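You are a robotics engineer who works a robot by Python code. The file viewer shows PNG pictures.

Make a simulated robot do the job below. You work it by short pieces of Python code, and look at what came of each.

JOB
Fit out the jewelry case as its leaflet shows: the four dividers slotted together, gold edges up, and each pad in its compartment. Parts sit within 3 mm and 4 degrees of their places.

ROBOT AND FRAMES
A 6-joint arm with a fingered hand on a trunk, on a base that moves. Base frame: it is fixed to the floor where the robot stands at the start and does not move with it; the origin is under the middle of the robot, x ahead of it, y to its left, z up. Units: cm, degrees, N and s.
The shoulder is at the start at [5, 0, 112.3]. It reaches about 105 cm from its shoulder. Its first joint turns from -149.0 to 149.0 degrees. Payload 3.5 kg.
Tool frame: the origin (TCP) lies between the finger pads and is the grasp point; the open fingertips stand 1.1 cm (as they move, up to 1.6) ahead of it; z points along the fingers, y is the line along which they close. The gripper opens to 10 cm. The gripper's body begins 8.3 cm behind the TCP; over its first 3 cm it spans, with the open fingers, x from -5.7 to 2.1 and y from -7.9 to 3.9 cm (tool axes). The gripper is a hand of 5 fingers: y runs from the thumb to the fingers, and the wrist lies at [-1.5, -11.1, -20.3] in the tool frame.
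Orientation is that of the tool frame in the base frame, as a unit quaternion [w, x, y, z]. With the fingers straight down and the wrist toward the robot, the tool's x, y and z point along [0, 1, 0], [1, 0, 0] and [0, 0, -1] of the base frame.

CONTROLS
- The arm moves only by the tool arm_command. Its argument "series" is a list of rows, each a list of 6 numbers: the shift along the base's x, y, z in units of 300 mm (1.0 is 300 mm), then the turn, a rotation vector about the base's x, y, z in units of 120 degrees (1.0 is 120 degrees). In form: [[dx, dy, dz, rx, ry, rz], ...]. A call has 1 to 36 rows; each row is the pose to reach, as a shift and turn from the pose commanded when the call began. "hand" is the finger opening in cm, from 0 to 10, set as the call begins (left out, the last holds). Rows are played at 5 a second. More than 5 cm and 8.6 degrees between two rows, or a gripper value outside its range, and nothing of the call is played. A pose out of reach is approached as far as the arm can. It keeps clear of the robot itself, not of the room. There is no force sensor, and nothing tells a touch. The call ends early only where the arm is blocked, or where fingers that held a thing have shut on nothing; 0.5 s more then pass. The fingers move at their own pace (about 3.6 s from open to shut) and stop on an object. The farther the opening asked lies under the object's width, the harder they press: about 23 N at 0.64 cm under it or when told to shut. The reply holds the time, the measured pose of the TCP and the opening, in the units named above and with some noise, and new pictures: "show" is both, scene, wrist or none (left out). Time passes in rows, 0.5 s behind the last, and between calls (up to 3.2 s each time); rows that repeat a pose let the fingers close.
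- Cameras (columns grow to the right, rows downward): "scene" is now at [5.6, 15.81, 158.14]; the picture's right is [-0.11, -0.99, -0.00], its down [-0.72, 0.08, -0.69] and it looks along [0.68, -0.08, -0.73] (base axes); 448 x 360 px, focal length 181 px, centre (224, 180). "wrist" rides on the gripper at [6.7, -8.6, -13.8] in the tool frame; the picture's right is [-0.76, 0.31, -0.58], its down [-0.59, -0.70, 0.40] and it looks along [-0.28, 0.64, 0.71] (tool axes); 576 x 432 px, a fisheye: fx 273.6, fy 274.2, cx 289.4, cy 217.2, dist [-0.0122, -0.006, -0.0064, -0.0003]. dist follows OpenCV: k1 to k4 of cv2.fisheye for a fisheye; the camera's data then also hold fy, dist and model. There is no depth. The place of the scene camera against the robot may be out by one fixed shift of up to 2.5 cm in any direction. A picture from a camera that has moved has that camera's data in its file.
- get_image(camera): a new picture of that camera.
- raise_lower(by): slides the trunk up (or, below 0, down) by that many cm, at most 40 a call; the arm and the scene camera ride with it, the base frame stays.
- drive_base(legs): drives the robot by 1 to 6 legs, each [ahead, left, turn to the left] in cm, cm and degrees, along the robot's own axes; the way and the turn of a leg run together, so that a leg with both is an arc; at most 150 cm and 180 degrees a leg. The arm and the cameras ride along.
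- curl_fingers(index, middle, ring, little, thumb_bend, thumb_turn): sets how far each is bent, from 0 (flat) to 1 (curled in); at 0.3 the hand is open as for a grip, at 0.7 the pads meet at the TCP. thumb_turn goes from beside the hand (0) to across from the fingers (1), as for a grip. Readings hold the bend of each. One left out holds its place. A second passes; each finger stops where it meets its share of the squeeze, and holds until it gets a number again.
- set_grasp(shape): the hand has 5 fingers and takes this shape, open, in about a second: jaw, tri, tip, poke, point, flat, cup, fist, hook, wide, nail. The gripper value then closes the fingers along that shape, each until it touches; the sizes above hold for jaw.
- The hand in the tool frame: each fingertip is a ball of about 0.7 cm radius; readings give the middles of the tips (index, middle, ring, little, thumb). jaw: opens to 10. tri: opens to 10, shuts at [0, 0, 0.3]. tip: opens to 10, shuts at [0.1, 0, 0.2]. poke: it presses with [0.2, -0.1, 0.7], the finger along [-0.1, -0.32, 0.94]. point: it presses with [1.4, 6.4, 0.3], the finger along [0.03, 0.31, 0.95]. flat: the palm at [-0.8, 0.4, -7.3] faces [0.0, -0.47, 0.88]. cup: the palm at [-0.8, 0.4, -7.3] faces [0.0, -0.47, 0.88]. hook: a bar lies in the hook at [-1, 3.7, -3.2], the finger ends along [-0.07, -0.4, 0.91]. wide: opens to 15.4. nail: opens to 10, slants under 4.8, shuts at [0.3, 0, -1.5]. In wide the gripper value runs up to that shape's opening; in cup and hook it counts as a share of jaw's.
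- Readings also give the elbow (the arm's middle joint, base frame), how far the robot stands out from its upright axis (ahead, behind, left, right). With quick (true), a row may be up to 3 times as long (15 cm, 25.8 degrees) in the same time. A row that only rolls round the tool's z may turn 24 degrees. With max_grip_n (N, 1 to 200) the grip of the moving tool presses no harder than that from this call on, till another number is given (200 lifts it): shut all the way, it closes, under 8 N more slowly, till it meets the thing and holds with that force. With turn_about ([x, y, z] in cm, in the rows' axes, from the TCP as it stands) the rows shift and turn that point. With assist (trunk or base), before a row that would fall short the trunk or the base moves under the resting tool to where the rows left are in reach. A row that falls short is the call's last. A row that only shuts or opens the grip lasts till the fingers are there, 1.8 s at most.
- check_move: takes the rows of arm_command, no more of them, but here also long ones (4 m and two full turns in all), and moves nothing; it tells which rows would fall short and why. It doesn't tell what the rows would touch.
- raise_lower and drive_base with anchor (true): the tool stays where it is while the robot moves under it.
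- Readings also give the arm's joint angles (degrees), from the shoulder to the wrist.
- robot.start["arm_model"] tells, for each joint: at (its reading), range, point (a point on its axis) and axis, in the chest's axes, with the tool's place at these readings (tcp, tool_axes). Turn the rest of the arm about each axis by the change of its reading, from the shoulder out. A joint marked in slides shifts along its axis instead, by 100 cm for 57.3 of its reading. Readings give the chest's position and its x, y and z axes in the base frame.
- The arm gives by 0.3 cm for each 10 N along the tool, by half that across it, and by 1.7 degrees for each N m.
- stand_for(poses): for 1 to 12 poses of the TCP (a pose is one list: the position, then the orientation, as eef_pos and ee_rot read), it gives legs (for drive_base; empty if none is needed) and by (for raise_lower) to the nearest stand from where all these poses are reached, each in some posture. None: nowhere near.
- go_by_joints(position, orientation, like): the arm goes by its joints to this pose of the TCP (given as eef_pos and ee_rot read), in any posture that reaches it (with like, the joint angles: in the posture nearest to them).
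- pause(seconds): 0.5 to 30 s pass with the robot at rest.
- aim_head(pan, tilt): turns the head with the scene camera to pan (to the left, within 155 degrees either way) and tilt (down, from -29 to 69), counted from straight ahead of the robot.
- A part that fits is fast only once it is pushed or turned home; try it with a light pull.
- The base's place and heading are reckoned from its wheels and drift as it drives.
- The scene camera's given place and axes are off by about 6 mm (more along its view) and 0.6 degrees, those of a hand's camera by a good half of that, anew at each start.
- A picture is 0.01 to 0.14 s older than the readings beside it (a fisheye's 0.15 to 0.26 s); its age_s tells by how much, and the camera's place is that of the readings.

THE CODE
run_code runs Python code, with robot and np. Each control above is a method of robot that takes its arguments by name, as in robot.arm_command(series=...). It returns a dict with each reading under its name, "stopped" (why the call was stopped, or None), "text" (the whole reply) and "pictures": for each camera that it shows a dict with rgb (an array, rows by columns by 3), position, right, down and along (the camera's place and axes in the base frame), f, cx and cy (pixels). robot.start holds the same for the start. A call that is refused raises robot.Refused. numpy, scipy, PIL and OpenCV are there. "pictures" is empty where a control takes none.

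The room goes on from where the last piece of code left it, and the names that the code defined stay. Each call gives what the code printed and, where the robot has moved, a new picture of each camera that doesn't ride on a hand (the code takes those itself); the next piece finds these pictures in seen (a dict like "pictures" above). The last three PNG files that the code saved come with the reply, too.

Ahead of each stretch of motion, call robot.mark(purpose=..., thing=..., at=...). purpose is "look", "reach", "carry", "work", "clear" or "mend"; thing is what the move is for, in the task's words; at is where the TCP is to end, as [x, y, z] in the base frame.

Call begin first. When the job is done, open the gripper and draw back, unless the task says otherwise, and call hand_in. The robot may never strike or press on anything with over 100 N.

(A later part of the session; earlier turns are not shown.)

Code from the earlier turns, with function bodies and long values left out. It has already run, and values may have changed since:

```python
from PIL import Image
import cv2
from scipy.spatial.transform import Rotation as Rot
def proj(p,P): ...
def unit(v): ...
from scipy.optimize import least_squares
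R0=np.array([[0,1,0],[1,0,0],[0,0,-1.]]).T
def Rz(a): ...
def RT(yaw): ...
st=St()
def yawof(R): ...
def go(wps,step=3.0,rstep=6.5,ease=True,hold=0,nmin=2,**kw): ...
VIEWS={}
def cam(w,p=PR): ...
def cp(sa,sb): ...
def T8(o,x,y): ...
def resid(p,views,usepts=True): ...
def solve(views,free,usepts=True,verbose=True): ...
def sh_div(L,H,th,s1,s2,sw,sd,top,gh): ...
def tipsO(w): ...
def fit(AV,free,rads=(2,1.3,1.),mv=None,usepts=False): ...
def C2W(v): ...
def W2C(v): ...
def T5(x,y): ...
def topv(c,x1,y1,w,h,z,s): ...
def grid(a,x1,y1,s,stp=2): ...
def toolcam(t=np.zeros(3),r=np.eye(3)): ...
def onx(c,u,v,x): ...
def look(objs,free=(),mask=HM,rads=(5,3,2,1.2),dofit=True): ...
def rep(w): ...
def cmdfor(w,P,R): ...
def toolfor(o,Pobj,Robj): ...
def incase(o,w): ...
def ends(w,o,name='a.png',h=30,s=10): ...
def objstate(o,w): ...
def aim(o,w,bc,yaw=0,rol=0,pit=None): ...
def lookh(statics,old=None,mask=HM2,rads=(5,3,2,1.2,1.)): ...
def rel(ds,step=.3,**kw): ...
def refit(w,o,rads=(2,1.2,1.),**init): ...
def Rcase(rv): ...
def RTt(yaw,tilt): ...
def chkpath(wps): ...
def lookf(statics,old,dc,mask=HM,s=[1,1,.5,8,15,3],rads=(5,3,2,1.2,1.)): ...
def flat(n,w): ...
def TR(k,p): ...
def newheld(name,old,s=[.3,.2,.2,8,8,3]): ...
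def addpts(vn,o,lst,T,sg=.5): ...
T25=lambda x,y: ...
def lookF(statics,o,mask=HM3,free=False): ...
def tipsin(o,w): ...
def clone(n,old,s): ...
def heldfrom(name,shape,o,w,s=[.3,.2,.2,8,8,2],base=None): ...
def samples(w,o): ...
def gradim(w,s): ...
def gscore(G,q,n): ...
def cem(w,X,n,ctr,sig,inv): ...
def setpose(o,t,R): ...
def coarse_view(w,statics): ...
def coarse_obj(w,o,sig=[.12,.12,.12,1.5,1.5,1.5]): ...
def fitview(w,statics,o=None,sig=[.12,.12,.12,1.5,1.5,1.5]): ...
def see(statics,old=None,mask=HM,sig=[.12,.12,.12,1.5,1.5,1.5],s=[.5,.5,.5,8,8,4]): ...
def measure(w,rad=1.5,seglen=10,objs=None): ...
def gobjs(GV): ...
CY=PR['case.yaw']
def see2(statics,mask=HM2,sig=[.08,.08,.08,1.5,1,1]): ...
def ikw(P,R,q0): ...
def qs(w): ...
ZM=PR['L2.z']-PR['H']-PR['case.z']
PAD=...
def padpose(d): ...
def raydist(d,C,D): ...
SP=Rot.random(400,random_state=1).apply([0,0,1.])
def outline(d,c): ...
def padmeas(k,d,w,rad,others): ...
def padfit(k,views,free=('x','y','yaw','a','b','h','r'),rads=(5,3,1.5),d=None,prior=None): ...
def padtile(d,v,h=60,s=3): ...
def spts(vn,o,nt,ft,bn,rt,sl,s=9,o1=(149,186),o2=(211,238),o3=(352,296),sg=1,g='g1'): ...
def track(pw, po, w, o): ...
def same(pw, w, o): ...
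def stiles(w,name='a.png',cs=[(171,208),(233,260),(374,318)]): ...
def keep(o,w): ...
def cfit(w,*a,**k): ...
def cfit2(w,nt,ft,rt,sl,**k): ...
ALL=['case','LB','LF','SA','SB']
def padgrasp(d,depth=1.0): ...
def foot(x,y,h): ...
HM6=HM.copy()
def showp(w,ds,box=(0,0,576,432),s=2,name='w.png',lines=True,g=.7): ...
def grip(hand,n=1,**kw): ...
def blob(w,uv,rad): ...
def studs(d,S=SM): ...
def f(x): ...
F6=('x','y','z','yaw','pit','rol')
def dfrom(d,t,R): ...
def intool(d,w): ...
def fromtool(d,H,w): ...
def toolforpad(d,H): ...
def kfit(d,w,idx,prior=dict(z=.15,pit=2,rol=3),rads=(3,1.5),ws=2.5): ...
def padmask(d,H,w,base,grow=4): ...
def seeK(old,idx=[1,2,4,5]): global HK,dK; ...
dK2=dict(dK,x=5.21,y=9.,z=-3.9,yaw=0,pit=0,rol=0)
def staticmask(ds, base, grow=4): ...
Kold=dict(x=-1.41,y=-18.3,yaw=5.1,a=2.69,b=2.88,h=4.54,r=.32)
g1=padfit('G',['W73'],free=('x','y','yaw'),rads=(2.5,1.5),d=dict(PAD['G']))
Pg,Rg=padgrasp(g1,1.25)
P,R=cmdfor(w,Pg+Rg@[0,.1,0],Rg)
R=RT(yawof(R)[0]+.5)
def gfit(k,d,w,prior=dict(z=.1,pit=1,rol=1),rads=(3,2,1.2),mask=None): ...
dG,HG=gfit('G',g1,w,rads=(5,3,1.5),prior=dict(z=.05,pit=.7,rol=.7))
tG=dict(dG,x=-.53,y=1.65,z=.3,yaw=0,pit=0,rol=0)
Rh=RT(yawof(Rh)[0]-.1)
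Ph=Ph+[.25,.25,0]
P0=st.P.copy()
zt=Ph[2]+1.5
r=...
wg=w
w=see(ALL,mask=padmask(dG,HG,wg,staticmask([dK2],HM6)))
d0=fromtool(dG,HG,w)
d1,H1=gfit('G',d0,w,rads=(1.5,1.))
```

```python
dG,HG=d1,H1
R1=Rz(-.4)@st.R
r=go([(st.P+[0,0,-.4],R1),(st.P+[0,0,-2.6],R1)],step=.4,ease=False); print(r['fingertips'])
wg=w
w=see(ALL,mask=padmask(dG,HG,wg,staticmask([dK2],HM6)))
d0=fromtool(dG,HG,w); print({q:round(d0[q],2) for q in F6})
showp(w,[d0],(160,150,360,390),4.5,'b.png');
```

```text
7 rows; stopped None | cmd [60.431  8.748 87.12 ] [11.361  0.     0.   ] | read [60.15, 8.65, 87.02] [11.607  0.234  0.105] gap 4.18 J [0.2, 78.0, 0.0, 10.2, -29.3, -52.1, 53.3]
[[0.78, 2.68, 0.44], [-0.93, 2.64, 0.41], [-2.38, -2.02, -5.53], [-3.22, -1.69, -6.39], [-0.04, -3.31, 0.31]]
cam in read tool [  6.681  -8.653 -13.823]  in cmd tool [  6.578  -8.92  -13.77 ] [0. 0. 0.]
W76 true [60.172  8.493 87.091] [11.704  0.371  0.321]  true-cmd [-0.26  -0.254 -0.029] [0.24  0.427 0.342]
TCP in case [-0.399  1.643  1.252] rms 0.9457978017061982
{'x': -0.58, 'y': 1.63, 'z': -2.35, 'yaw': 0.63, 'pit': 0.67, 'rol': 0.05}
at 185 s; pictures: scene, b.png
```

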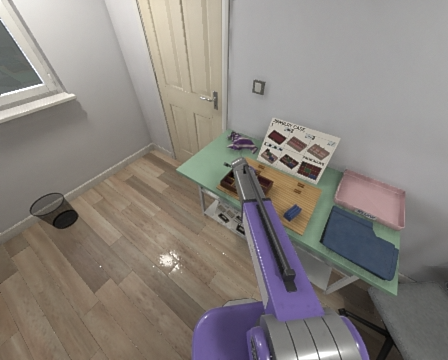

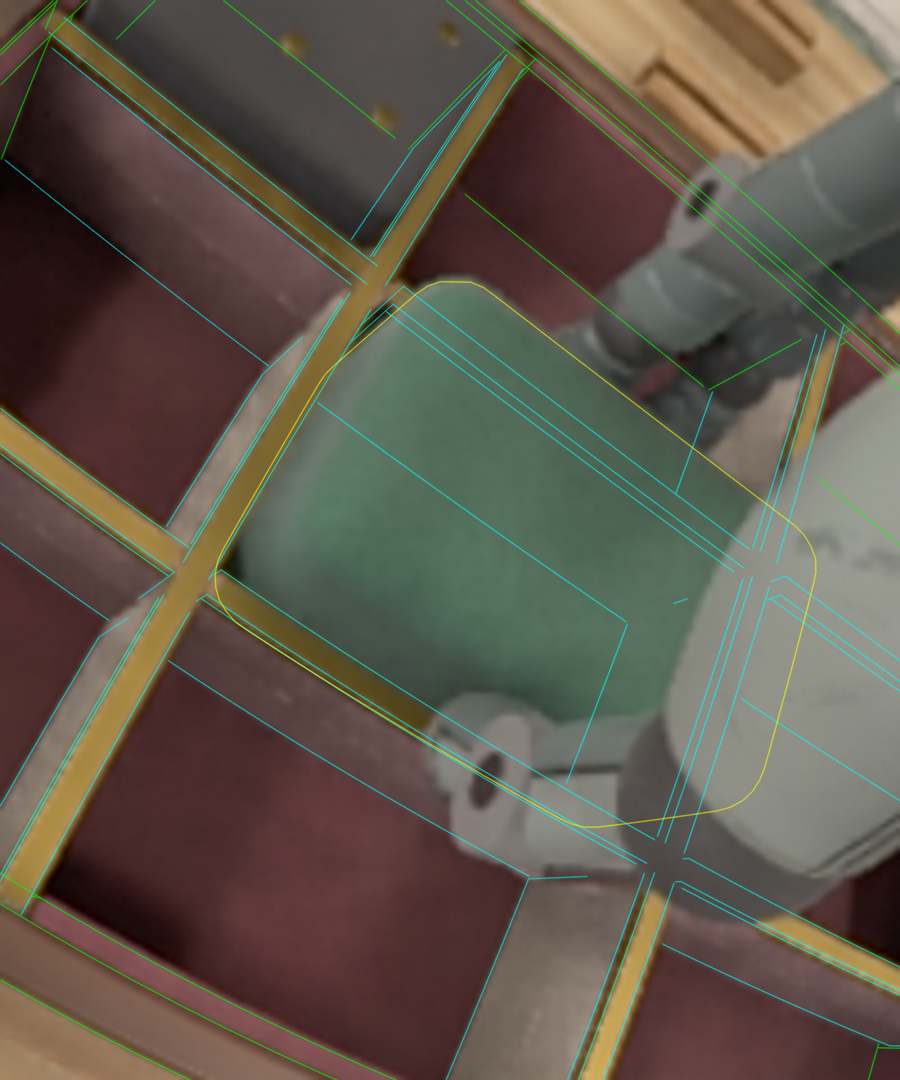

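```python
robot.mark(purpose='clear',thing='green pad',at=[float(v) for v in st.P+[0,0,3]])
r=grip(6.2)
dG2=dict(dG,x=-.53,y=1.65,z=-3.9,yaw=0,pit=0,rol=0); Gold=dict(PAD['G'])
w=see(ALL,mask=staticmask([dK2,dG2],HM6))
showp(w,[dG2],(160,150,360,390),4.5,'b.png',lines=False);
PAD['K']=Kold
b1=padfit('B',['W68','W67','W11','W17','W36','W73','W74','W69','W75'],free=('x','y','yaw','a','b','h'),rads=(3,2,1.5),d=dict(PAD['B']))
PAD['K']=dK2; PAD['G']=dG2
T=[]
for vn in ['W68','W67','W11','W73','W69','W75']:
    v=VIEWS[vn]; q=np.round(proj(cam(v),padpose(b1)[0])).astype(int).ravel(); T.append(showp(v,[b1],(q[0]-70,q[1]-70,q[0]+70,q[1]+70),3.5,None,lines=False))
Image.fromarray(np.vstack([np.hstack(T[:3]),np.hstack(T[3:])])).save('a.png')
```

```text
186.5 None gap 6.32 [[0.97, 3.74, 0.43], [-0.96, 3.76, 0.44], [-2.28, -1.83, -4.47], [-3.29, -1.7, -5.25], [-0.01, -3.9, 0.32]] [0.45, 0.45, 0.95, 0.98, 0.45, 1.0]
cam in read tool [  6.679  -8.643 -13.823]  in cmd tool [  6.582  -8.94  -13.78 ] [0. 0. 0.]
W77 true [60.147  8.5   87.008] [11.745  0.612  0.31 ]  true-cmd [-0.285 -0.247 -0.112] [0.182 0.662 0.382]
TCP in case [-0.423  1.655  1.169] rms 0.9866747157930922
B {'x': -3.54, 'y': -30.31, 'yaw': 73.82, 'a': 2.32, 'b': 4.55, 'h': 4.44, 'r': 0.5} med 0.52 415
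at 186 s; pictures: scene, b.png, a.png
```

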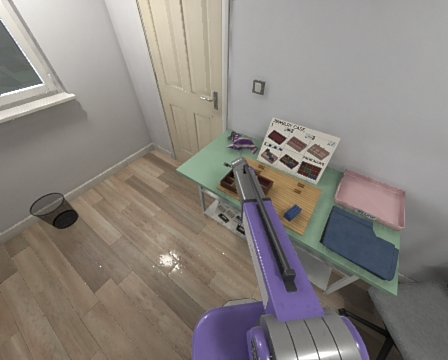

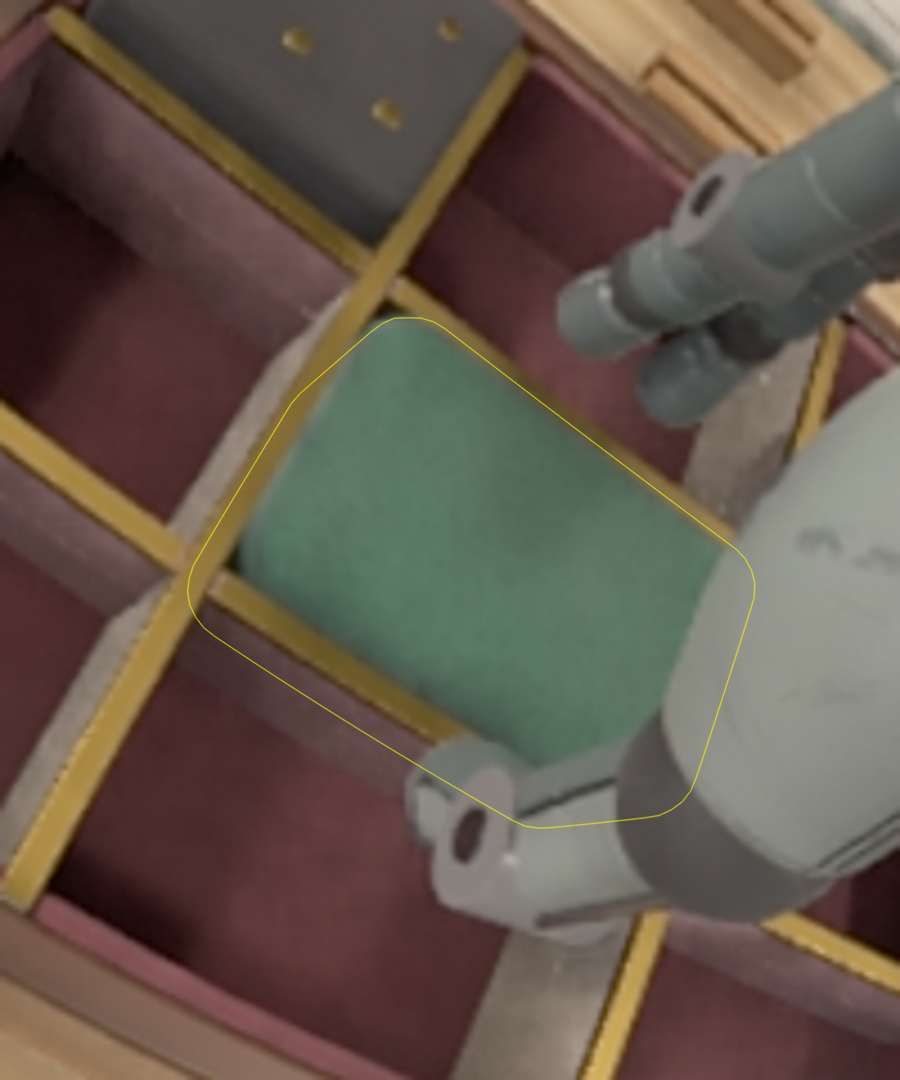

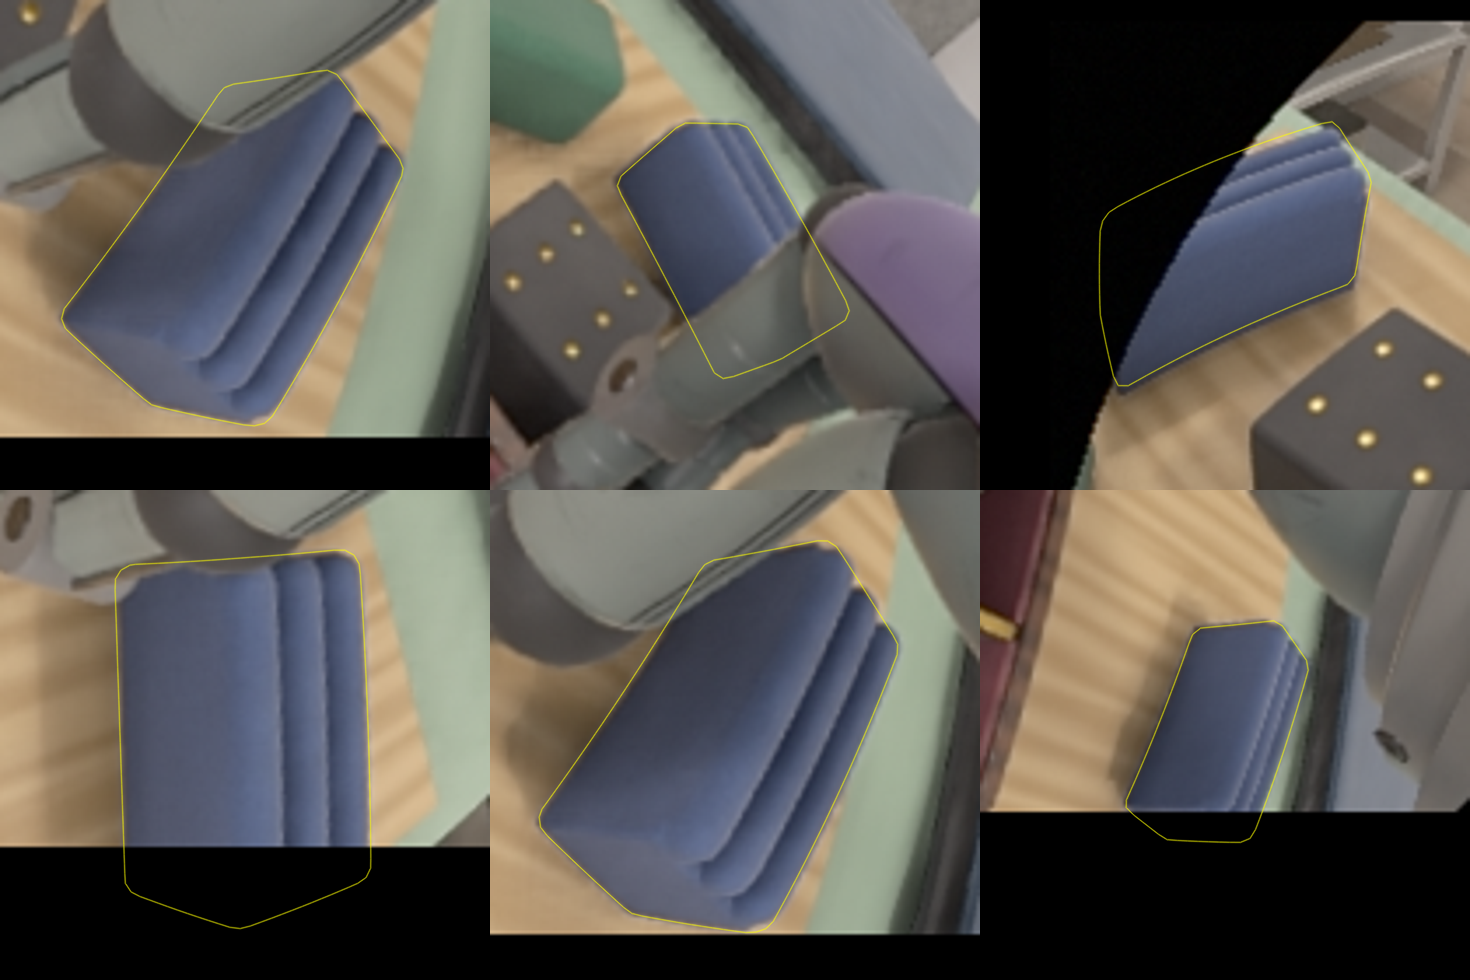

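```python
PAD['B']=dict(b1,a=2.15,b=4.5,h=4.5)
Pg,Rg=padgrasp(PAD['B'],1.3); off=np.array([.15,.15,0])
robot.mark(purpose='reach',thing='blue pad',at=[float(v) for v in Pg])
P0=st.P.copy(); Ph=Pg+off+[0,0,3.2]; zt=P0[2]+3
r=go([(P0+[0,0,2],st.R),(np.r_[P0[:2]+.12*(Ph-P0)[:2],zt],RT(19)),(np.r_[P0[:2]+.88*(Ph-P0)[:2],zt-.5],RT(CY+PAD['B']['yaw']-7)),(Ph,Rg)],step=3)
w=see(ALL,mask=staticmask([dK2,dG2],HM6))
showp(w,PAD.values());
```

```text
14 rows; stopped None | cmd [ 63.102 -23.343  87.905] [84.402  0.     0.   ] | read [62.75, -23.65, 87.85] [84.498 -0.332  0.245] gap 6.23 J [40.6, 76.5, 0.0, 4.6, 38.4, -69.2, -84.7]
cam in read tool [  6.658  -8.583 -13.682]  in cmd tool [  6.905  -9.014 -13.605] [0. 0. 0.]
W78 true [ 63.181 -23.226  87.735] [84.514 -0.415  0.365]  true-cmd [ 0.079  0.117 -0.17 ] [0.448 0.323 0.113]
TCP in case [ -3.266 -30.089   1.895] rms 1.138588274096885
at 190 s; pictures: scene, w.png
```

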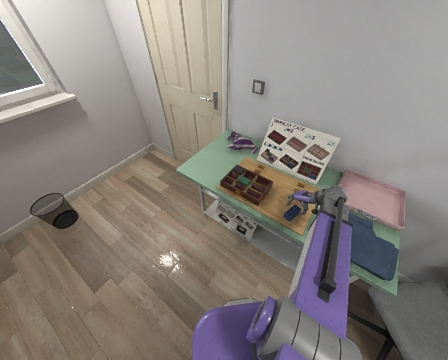

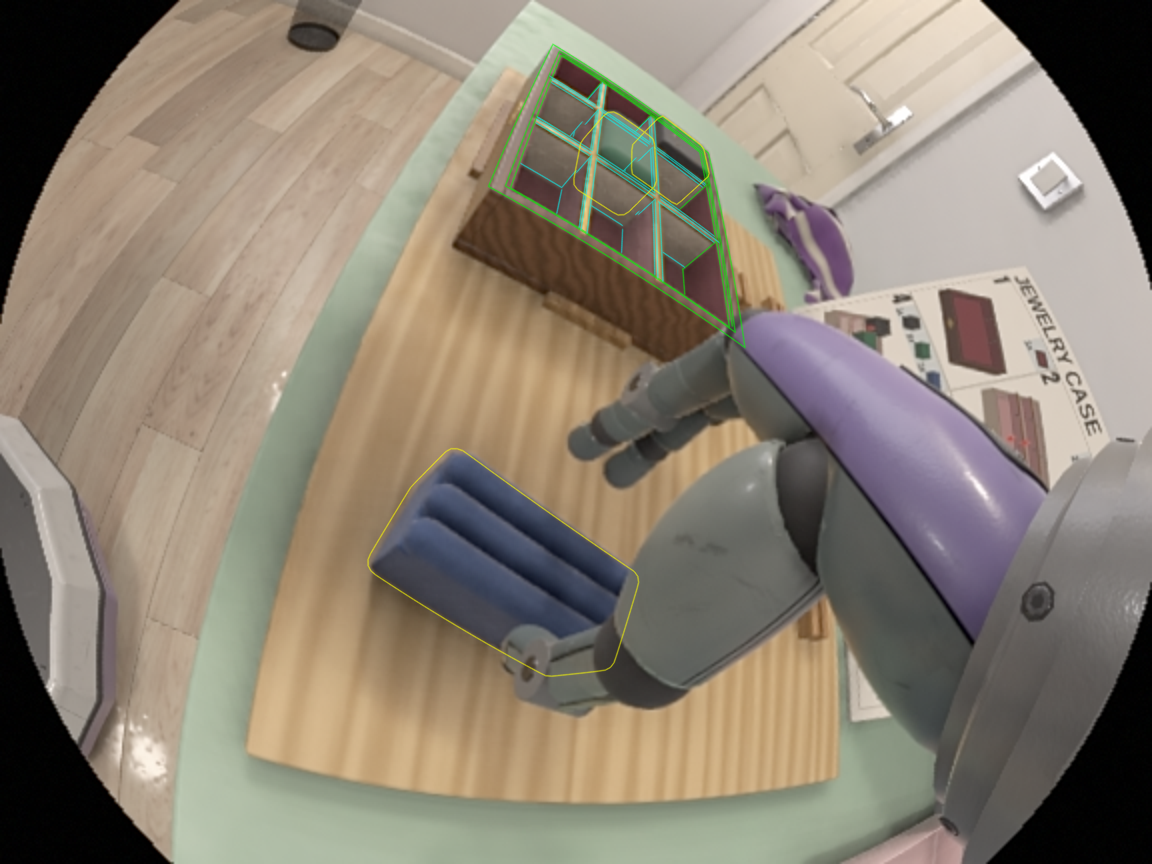

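```python
from scipy.spatial import ConvexHull
def spheres(d):
    t,R=padpose(d); L=[]; rr=[]
    for k,r_ in[(-1,d['r']),(1,d.get('rt',d['r']))]:
        for i in(-1,1):
            for j in(-1,1): L.append([i*(d['a']-r_),j*(d['b']-r_),k*(d['h']/2-r_)]); rr.append(r_)
    if 'rt' in d:
        for i in(-1,1):
            for j in(-1,1): L.append([i*(d['a']-d['r']),j*(d['b']-d['r']),d['h']/2-d['rt']-d['r']]); rr.append(d['r'])
    return t+np.array(L)@R.T,np.array(rr)
def outline(d,c):
    K,rr=spheres(d); t=K.mean(0); X=(K[:,None]+SP[None]*rr[:,None,None]).reshape(-1,3); z=unit(t-c['position']); a=unit(np.cross(z,[0.1,0.2,1])); b=np.cross(z,a); V=X-c['position']; q=np.c_[V@a,V@b]/(V@z)[:,None]
    H=X[ConvexHull(q).vertices]; H=np.vstack([H,H[:1]]); s=np.r_[0,np.cumsum(np.linalg.norm(np.diff(proj(c,H),axis=0),axis=1)+1e-6)]; u=np.arange(0,s[-1],3.)
    return np.array([np.interp(u,s,H[:,j]) for j in range(3)]).T
_raydist=raydist if not hasattr(raydist,'new') else _raydist
def raydist(d,C,D):
    if 'rt' not in d: return _raydist(d,C,D)
    K,rr=spheres(d); U=np.cross(D,[.13,.21,1.]); U/=np.linalg.norm(U,axis=1,keepdims=True); V=np.cross(D,U); ku=U@(K-C).T; kv=V@(K-C).T
    th=np.tile(np.linspace(0,2*np.pi,48,endpoint=False),(len(D),1)); wd=2*np.pi/48
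    for it in range(8):
        g=-(np.cos(th)[...,None]*ku[:,None]+np.sin(th)[...,None]*kv[:,None]+rr).max(2); i=g.argmax(1); best=g.max(1); th=th[np.arange(len(D)),i][:,None]+np.linspace(-wd,wd,13); wd/=6
    return best,C+D*(D@(K.mean(0)-C))[:,None]
raydist.new=1
def padfit(k,views,free=('x','y','yaw','a','b','h','r'),rads=(5,3,1.5),d=None,prior=None):
    d=d if d is not None else PAD[k]; others=[PAD[o] for o in PAD if o!=k]; d0=dict(d)
    for rad in rads:
        Ms=[m for m in (padmeas(k,d,VIEWS[v],rad,others) for v in views) if m]
        def f(x):
            e=dict(d); e.update(zip(free,x)); return np.concatenate([raydist(e,C,D)[0]/ds*274 for C,D,uv,ds in Ms]+[[.5*(e[q]-d0.get(q,0))/s for q,s in (prior or {}).items()]])
        J=lambda x:np.array([(f(x+e)-f(x-e))/.02 for e in np.eye(len(x))*.01]).T
        s=least_squares(f,[d.get(q,0.) for q in free],loss='cauchy',f_scale=.7,jac=J,max_nfev=25); d.update(zip(free,map(float,s.x)))
    print(k,{q:round(v,2) for q,v in d.items()},'med',np.median(abs(s.fun)).round(2),len(s.fun)); return d
PAD['K']=Kold; PAD['G']=Gold
b2=padfit('B',['W78','W68','W67','W11','W17','W36','W73','W74','W69','W75'],free=('x','y','yaw','a','b','h'),rads=(3,2,1.5),d=dict(PAD['B'],r=.15,rt=.72))
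PAD['K']=dK2; PAD['G']=dG2
b3=padfit('B',['W78'],free=('x','y','yaw'),rads=(3,2,1.5),d=dict(b2,a=2.13,b=4.47,h=4.52))
showp(w,[b3],(175,190,335,370),6,'b.png',lines=False);
showp(w,[dG2,dK2],(230,10,390,180),6,'a.png',lines=False);
```

```text
B {'x': -3.49, 'y': -30.3, 'yaw': 73.28, 'a': 2.12, 'b': 4.48, 'h': 4.71, 'r': 0.15, 'rt': 0.72} med 0.71 476
B {'x': -3.3, 'y': -30.25, 'yaw': 73.45, 'a': 2.13, 'b': 4.47, 'h': 4.52, 'r': 0.15, 'rt': 0.72} med 0.2 60
at 190 s; pictures: b.png, a.png
```

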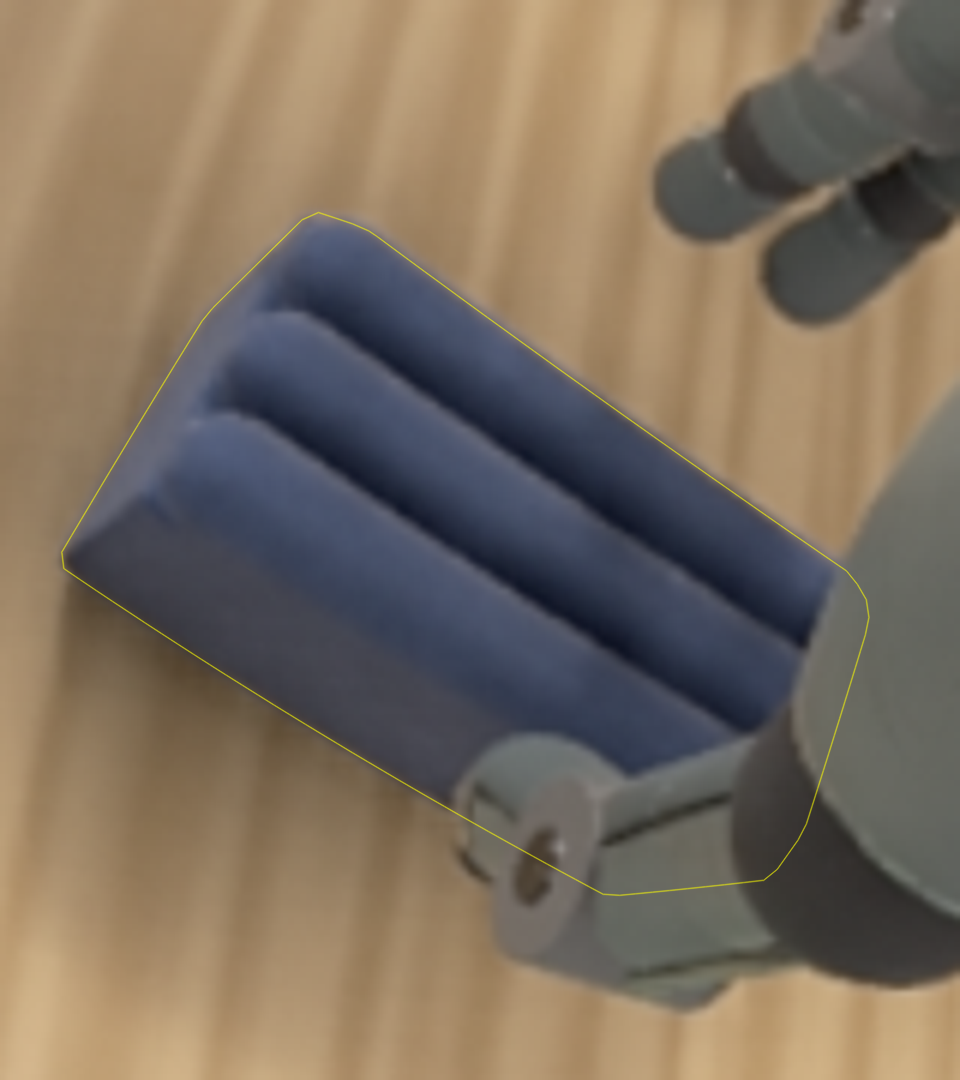

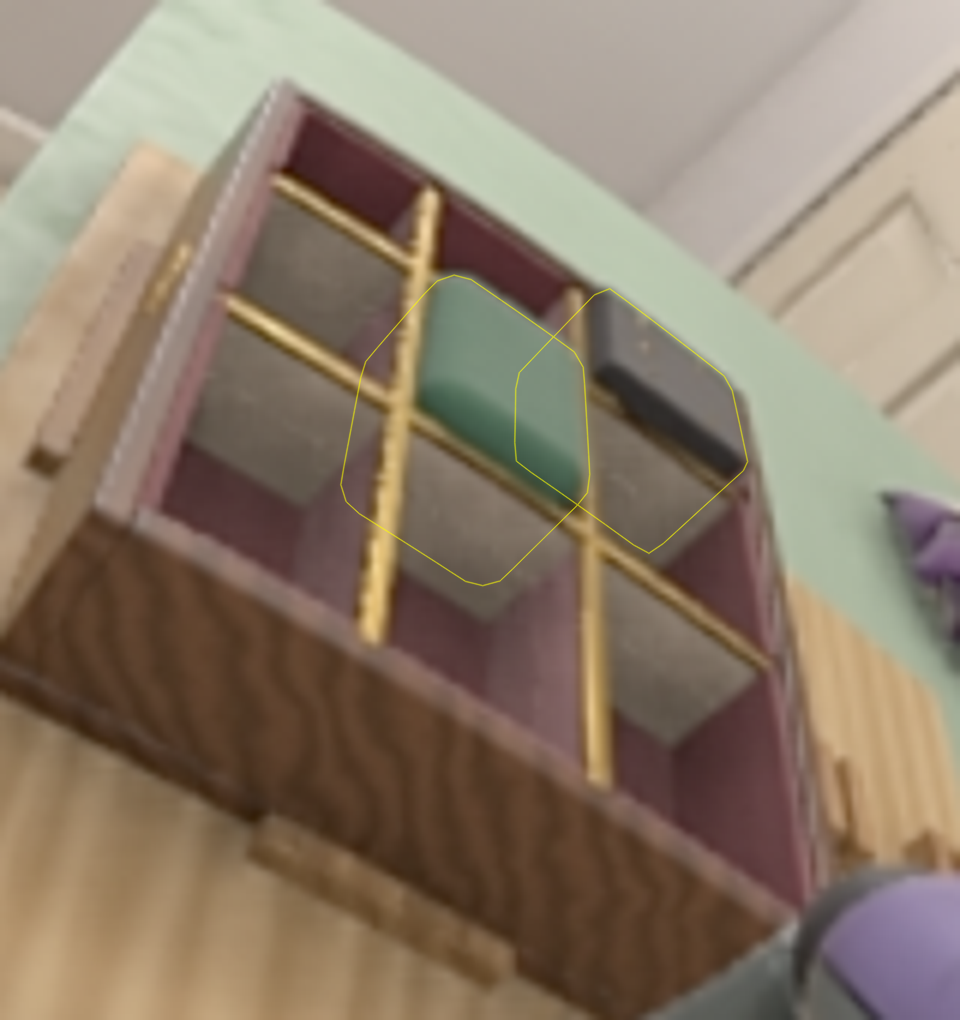

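```python
Pg,Rg=padgrasp(b3,1.3); P,R=cmdfor(w,Pg+Rg@[0,.1,0],Rg); R=RT(yawof(R)[0]+.3)
r=go([(P,R)],step=1.3)
r=grip(0,max_grip_n=8)
w=see(ALL,mask=staticmask([dK2,dG2],HM6))
HM7=HM6.copy(); cv2.fillPoly(HM7,[np.array([(248,305),(270,292),(300,300),(300,340),(248,340)])],1)
dB,HB=gfit('B',b3,w,rads=(5,3,1.5),prior=dict(z=.05,pit=.7,rol=.7),mask=HM7)
showp(w,[dB],(160,150,360,390),4.5,'b.png',lines=False);
```

```text
4 rows; stopped None | cmd [ 63.109 -23.406  84.896] [84.219  0.     0.   ] | read [62.79, -23.6, 84.8] [84.498 -0.212  0.354] gap 6.23 J [40.5, 73.6, 0.0, 5.1, 39.0, -66.9, -86.3]
193.6 None gap 3.55 [[0.87, 2.26, 0.39], [-0.82, 2.28, 0.42], [-2.37, -1.73, -4.72], [-3.21, -1.72, -5.56], [0.05, -3.12, 0.32]] [0.57, 0.58, 0.97, 1.0, 0.53, 1.0]
cam in read tool [  6.451  -8.539 -13.822]  in cmd tool [  6.611  -8.855 -13.724] [0. 0. 0.]
W79 true [ 63.342 -23.486  84.668] [84.782 -0.07   0.382]  true-cmd [ 0.232 -0.081 -0.228] [0.107 0.374 0.564]
TCP in case [ -3.156 -30.374  -1.172] rms 1.0709329571131636
B {'x': -3.45, 'y': -30.73, 'yaw': 74.47, 'a': 2.13, 'b': 4.47, 'h': 4.52, 'r': 0.15, 'rt': 0.72, 'z': -4.65, 'pit': 1.88, 'rol': 0.47} med 0.05 63
in tool [ 0.175 -0.428  1.221] [0.256 1.955 0.085]
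at 194 s; pictures: scene, b.png
```

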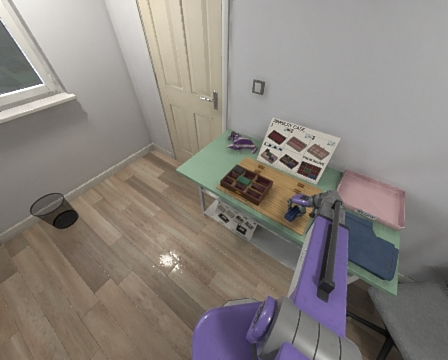

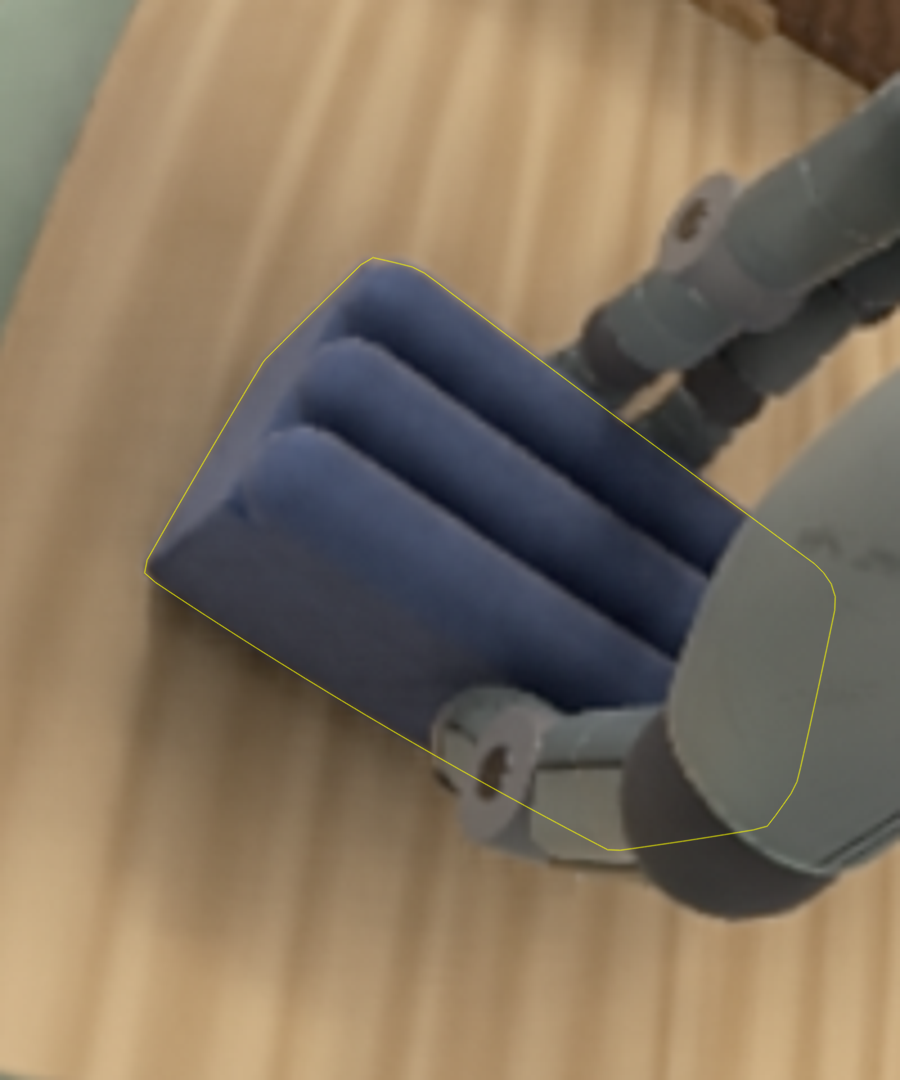

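```python
w78=VIEWS['W78']
_=gfit('B',b3,w78,rads=(3,1.5),prior=dict(z=.05,pit=.7,rol=.7),mask=HM7)
for v in (w78,w):
    m=v['mask']; v['mask']=HM7
    padfit('B',[v['name']],free=('x','y','yaw','h'),rads=(5,3,1.5),d=dict(b3))
    padfit('B',[v['name']],free=('x','y','yaw','a'),rads=(5,3,1.5),d=dict(b3))
    padfit('B',[v['name']],free=('x','y','yaw','rt','r'),rads=(5,3,1.5),d=dict(b3))
    v['mask']=m
```

```text
B {'x': -3.3, 'y': -30.26, 'yaw': 73.52, 'a': 2.13, 'b': 4.47, 'h': 4.52, 'r': 0.15, 'rt': 0.72, 'z': -4.66, 'pit': 0.58, 'rol': 0.34} med 0.05 63
in tool [-0.045 -0.2    4.294] [-0.416  0.991 -0.033]
B {'x': -3.3, 'y': -30.26, 'yaw': 73.53, 'a': 2.13, 'b': 4.47, 'h': 4.58, 'r': 0.15, 'rt': 0.72} med 0.04 60
B {'x': -3.29, 'y': -30.24, 'yaw': 73.53, 'a': 2.15, 'b': 4.47, 'h': 4.52, 'r': 0.15, 'rt': 0.72} med 0.03 60
B {'x': -3.32, 'y': -30.27, 'yaw': 73.65, 'a': 2.13, 'b': 4.47, 'h': 4.52, 'r': 0.24, 'rt': 0.6} med 0.06 59
B {'x': -3.46, 'y': -30.76, 'yaw': 74.53, 'a': 2.13, 'b': 4.47, 'h': 4.64, 'r': 0.15, 'rt': 0.72} med 0.03 60
B {'x': -3.45, 'y': -30.74, 'yaw': 74.3, 'a': 2.19, 'b': 4.47, 'h': 4.52, 'r': 0.15, 'rt': 0.72} med 0.15 43
B {'x': -3.48, 'y': -30.77, 'yaw': 74.61, 'a': 2.13, 'b': 4.47, 'h': 4.52, 'r': 0.24, 'rt': 0.53} med 0.2 59
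at 194 s; pictures: none, as the robot has not moved
```

```python
b3.update(a=2.14,h=4.56)
dB,HB=gfit('B',dict(dB,a=2.14,h=4.56,pit=0,rol=0,z=ZM),w,rads=(3,1.5),prior=dict(z=.1,pit=.7,rol=.7),mask=HM7)
tB=dict(dB,x=-5.74,y=-7.36,z=.6,yaw=0,pit=0,rol=0); Ph,Rh=toolforpad(tB,HB); print(Ph,yawof(Rh))
Ph=Ph+[.25,.25,.1]
robot.mark(purpose='carry',thing='blue pad',at=[float(v) for v in Ph-[0,0,2.9]])
P0=st.P.copy(); zt=Ph[2]+1.0
r=go([(np.r_[P0[:2],zt-2.2],st.R),(np.r_[P0[:2]+.12*(Ph-P0)[:2],zt],RT(76)),(np.r_[P0[:2]+.87*(Ph-P0)[:2],zt],Rz(7)@Rh),(Ph,Rh)],step=2.2,rstep=6)
print(r['fingertips'])
wg=w
w=see(ALL,mask=padmask(dB,HB,wg,staticmask([dK2,dG2],HM7)))
d0=fromtool(dB,HB,w); print({q:round(d0[q],2) for q in F6})
d1,H1=gfit('B',d0,w,rads=(1.5,1.),mask=HM7)
showp(w,[d0,dK2,dG2]); showp(w,[d0],(160,150,360,390),4.5,'b.png');
```

```text
B {'x': -3.46, 'y': -30.76, 'yaw': 74.54, 'a': 2.14, 'b': 4.47, 'h': 4.56, 'r': 0.15, 'rt': 0.72, 'z': -4.64, 'pit': 0.27, 'rol': 0.44} med 0.06 62
in tool [ 0.176 -0.455  1.194] [0.341 0.343 0.051]
[57.046 -1.43  89.915] [10.241 -0.351 -0.051]
16 rows; stopped None | cmd [57.296 -1.18  90.015] [10.241 -0.351 -0.051] | read [57.12, -1.34, 90.09] [10.39  -0.558 -0.132] gap 3.52 J [3.7, 78.8, 0.0, 4.5, -28.9, -51.4, 50.8]
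[[0.87, 2.26, 0.39], [-0.81, 2.26, 0.33], [-2.3, -1.93, -5.47], [-3.15, -1.69, -6.35], [0.06, -3.26, 0.3]]
cam in read tool [  6.839  -8.561 -13.72 ]  in cmd tool [  6.71   -8.829 -13.755] [0. 0. 0.]
W80 true [57.31  -1.63  90.092] [11.029 -0.422  0.049]  true-cmd [ 0.014 -0.45   0.077] [ 0.112 -0.052  0.788]
TCP in case [-5.071 -7.783  4.253] rms 0.8969229348689025
{'x': -5.52, 'y': -7.61, 'z': 0.78, 'yaw': 0.79, 'pit': -0.07, 'rol': 0.1}
B {'x': -5.56, 'y': -7.5, 'yaw': -0.84, 'a': 2.14, 'b': 4.47, 'h': 4.56, 'r': 0.15, 'rt': 0.72, 'z': 0.77, 'pit': -0.14, 'rol': 0.33} med 0.09 64
in tool [ 0.286 -0.495  1.203] [-1.29   0.271  0.267]
at 197 s; pictures: scene, w.png, b.png
```

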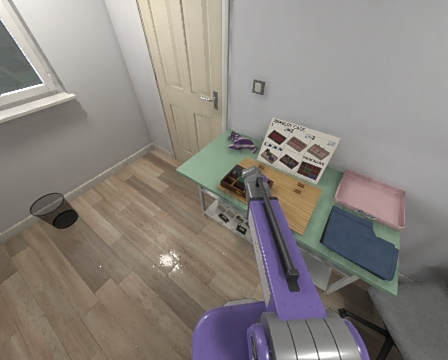

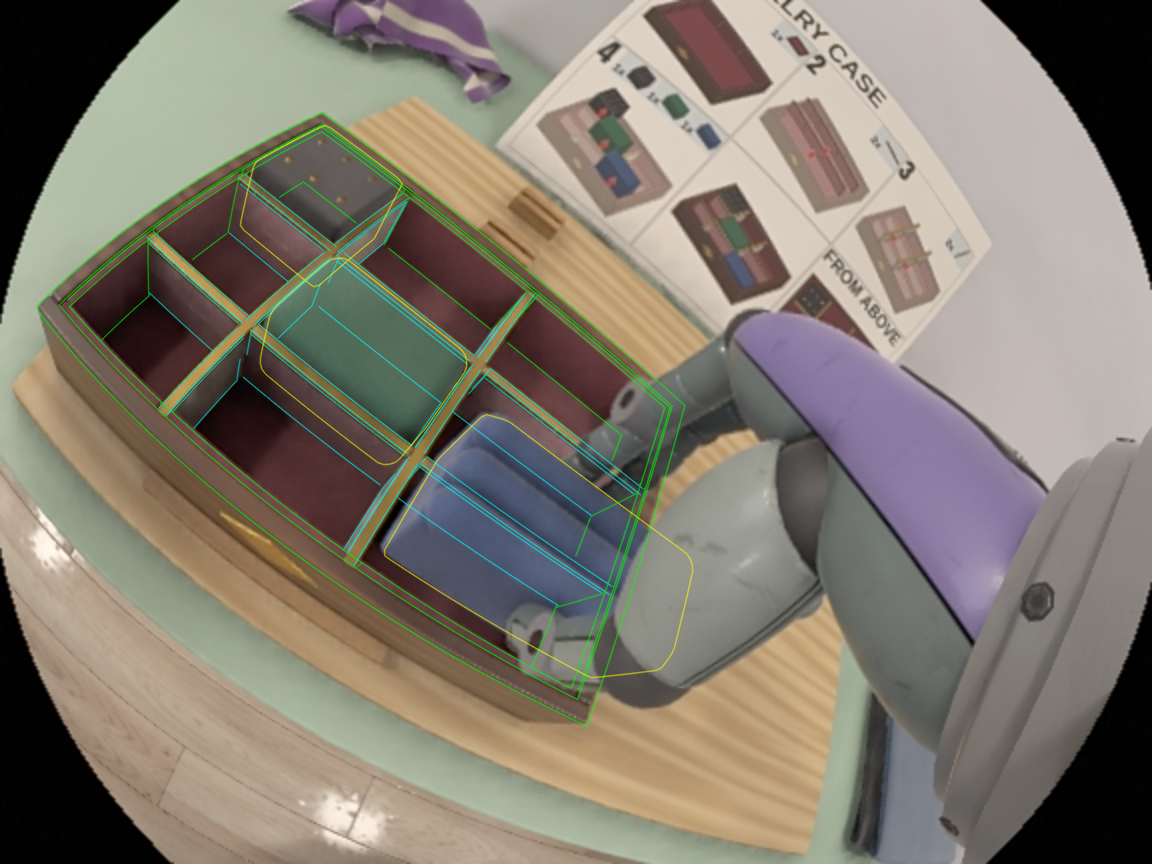

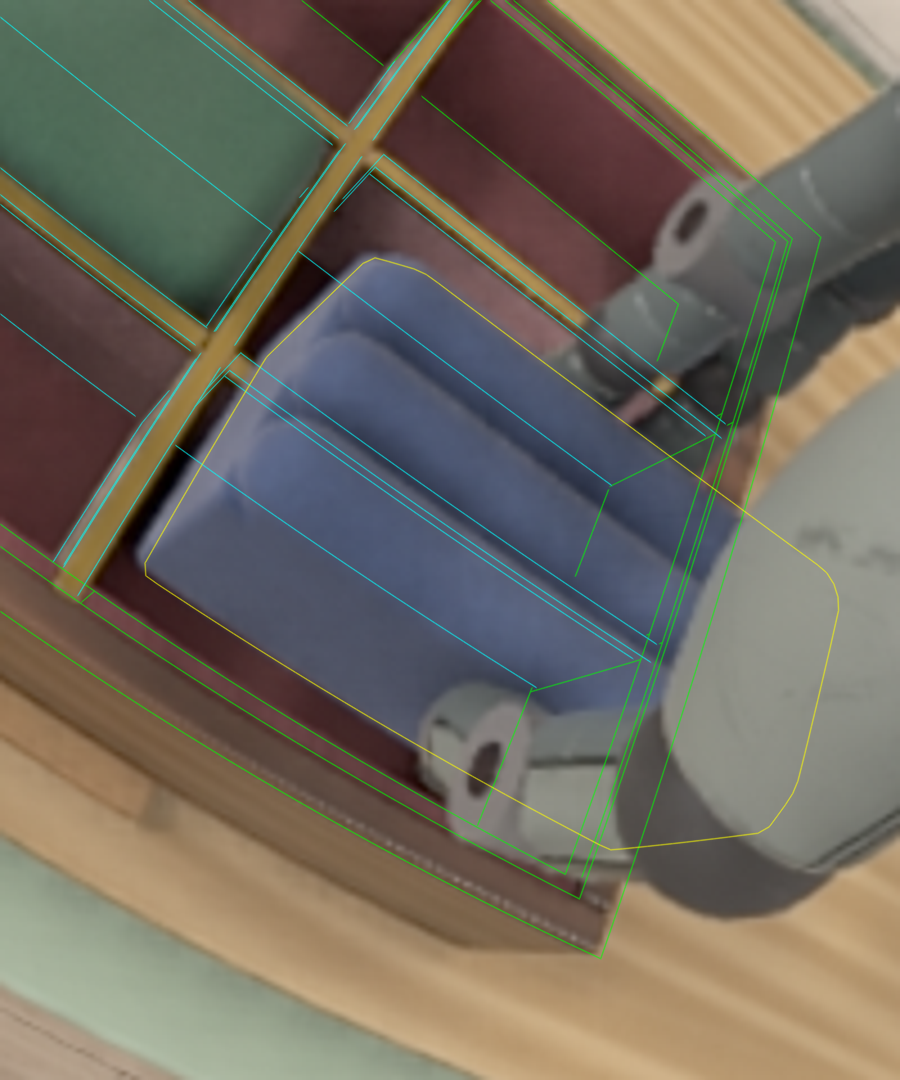

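```python
d2,H2=gfit('B',d1,w,rads=(2.5,1.5,1.),mask=HM7)
a=showp(w,[d2],(160,180,340,380),5.5,None,lines=False); c=cam(w)
Q=np.array([C2W(p) for p in [(-8,-2.72,-.3),(-3.48,-2.72,-.3),(-3.48,-11.99,-.3),(-8,-11.99,-.3),(-8,-2.72,-.3)]]); Q=np.vstack([np.linspace(Q[i],Q[i+1],12) for i in range(4)])
cv2.polylines(a,[np.round(((proj(c,Q)-[160,180])*5.5-.5)*16).astype(np.int32)],False,(0,255,0),1,cv2.LINE_AA,4); Image.fromarray(a).save('b.png')
```

```text
B {'x': -5.55, 'y': -7.5, 'yaw': -0.72, 'a': 2.14, 'b': 4.47, 'h': 4.56, 'r': 0.15, 'rt': 0.72, 'z': 0.76, 'pit': -0.19, 'rol': 0.5} med 0.02 64
in tool [ 0.281 -0.49   1.21 ] [-1.162  0.221  0.438]
at 197 s; pictures: b.png
```

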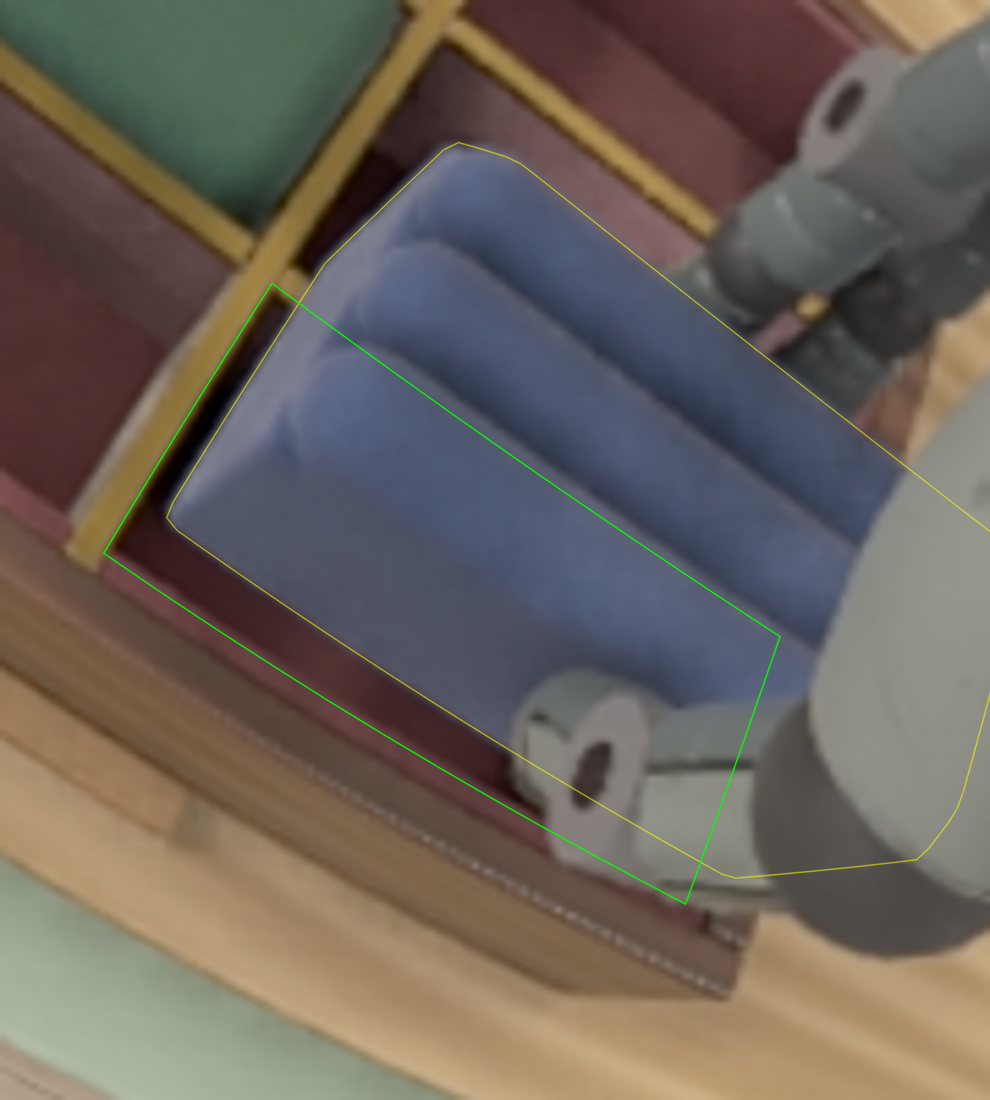

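```python
dB,HB=d2,H2
tB=dict(dB,x=-5.71,y=-7.35,z=.1,yaw=0); P,R=cmdfor(w,*toolforpad(tB,HB))
r=go([(P,R)],step=.4,ease=False)
wg=w
w=see(ALL,mask=padmask(dB,HB,wg,staticmask([dK2,dG2],HM7)))
d0=fromtool(dB,HB,w); print({q:round(d0[q],2) for q in F6})
d1,H1=gfit('B',d0,w,rads=(1.2,1.),mask=HM7)
def showB(w,d):
    a=showp(w,[d],(160,180,340,380),5.5,None,lines=False); c=cam(w)
    cv2.polylines(a,[np.round(((proj(c,Q)-[160,180])*5.5-.5)*16).astype(np.int32)],False,(0,255,0),1,cv2.LINE_AA,4); Image.fromarray(a).save('b.png')
showB(w,d0)
```

```text
2 rows; stopped None | cmd [57.117 -1.051 89.356] [10.956 -0.351 -0.051] | read [56.91, -1.2, 89.34] [10.873 -0.031  0.323] gap 3.51 J [3.7, 78.1, 0.0, 4.5, -28.2, -50.5, 50.4]
cam in read tool [  6.601  -8.77  -13.798]  in cmd tool [  6.416  -8.915 -13.875] [0. 0. 0.]
W81 true [56.954 -1.179 89.261] [11.115  0.037  0.381]  true-cmd [-0.163 -0.129 -0.095] [0.35  0.463 0.16 ]
TCP in case [-5.338 -7.274  3.422] rms 0.8358656423659508
{'x': -5.83, 'y': -6.99, 'z': -0.07, 'yaw': -0.63, 'pit': 0.27, 'rol': 0.82}
B {'x': -5.82, 'y': -6.99, 'yaw': -0.73, 'a': 2.14, 'b': 4.47, 'h': 4.56, 'r': 0.15, 'rt': 0.72, 'z': -0.06, 'pit': 0.59, 'rol': 0.57} med 0.02 63
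in tool [ 0.279 -0.479  1.2  ] [-1.271  0.542  0.187]
at 198 s; pictures: scene, b.png
```

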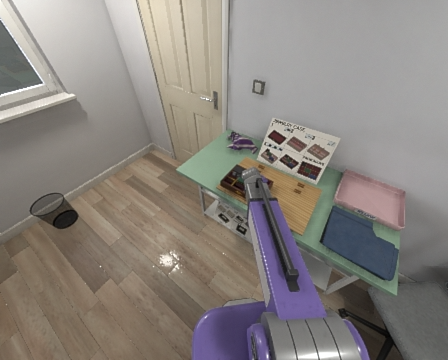

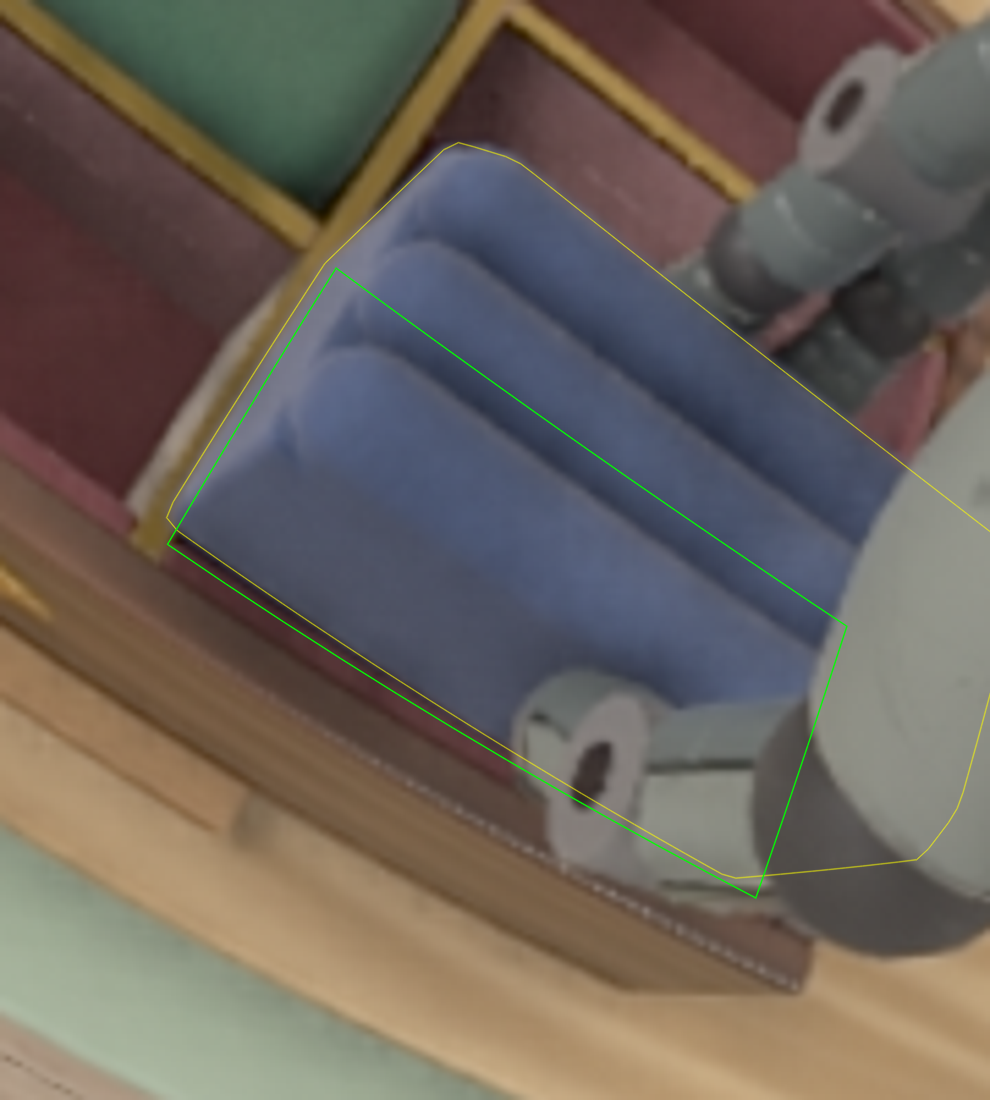

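```python
dB,HB=d1,H1
tB=dict(dB,x=-5.73,y=-7.28,z=-.02,yaw=-.15); P,R=cmdfor(w,*toolforpad(tB,HB))
r=go([(P,R)],step=.12,ease=False)
def seeB():
    global w,dB,HB
    wg=w; w=see(ALL,mask=padmask(dB,HB,wg,staticmask([dK2,dG2],HM7)))
    d0=fromtool(dB,HB,w); print({q:round(d0[q],2) for q in F6}); showB(w,d0); return d0
d0=seeB()
```

```text
3 rows; stopped None | cmd [57.261 -1.312 89.391] [11.54  -0.351 -0.051] | read [57.03, -1.38, 89.39] [11.606 -0.339  0.128] gap 3.51 J [4.0, 78.1, 0.0, 4.4, -27.8, -50.1, 49.4]
cam in read tool [  6.605  -8.614 -13.726]  in cmd tool [  6.531  -8.859 -13.749] [0. 0. 0.]
W82 true [57.116 -1.42  89.382] [11.838  0.219  0.35 ]  true-cmd [-0.145 -0.108 -0.008] [0.277 0.639 0.298]
TCP in case [-5.223 -7.54   3.544] rms 1.0556471283340803
{'x': -5.71, 'y': -7.27, 'z': 0.07, 'yaw': -0.01, 'pit': 0.78, 'rol': 0.53}
at 199 s; pictures: scene, b.png
```

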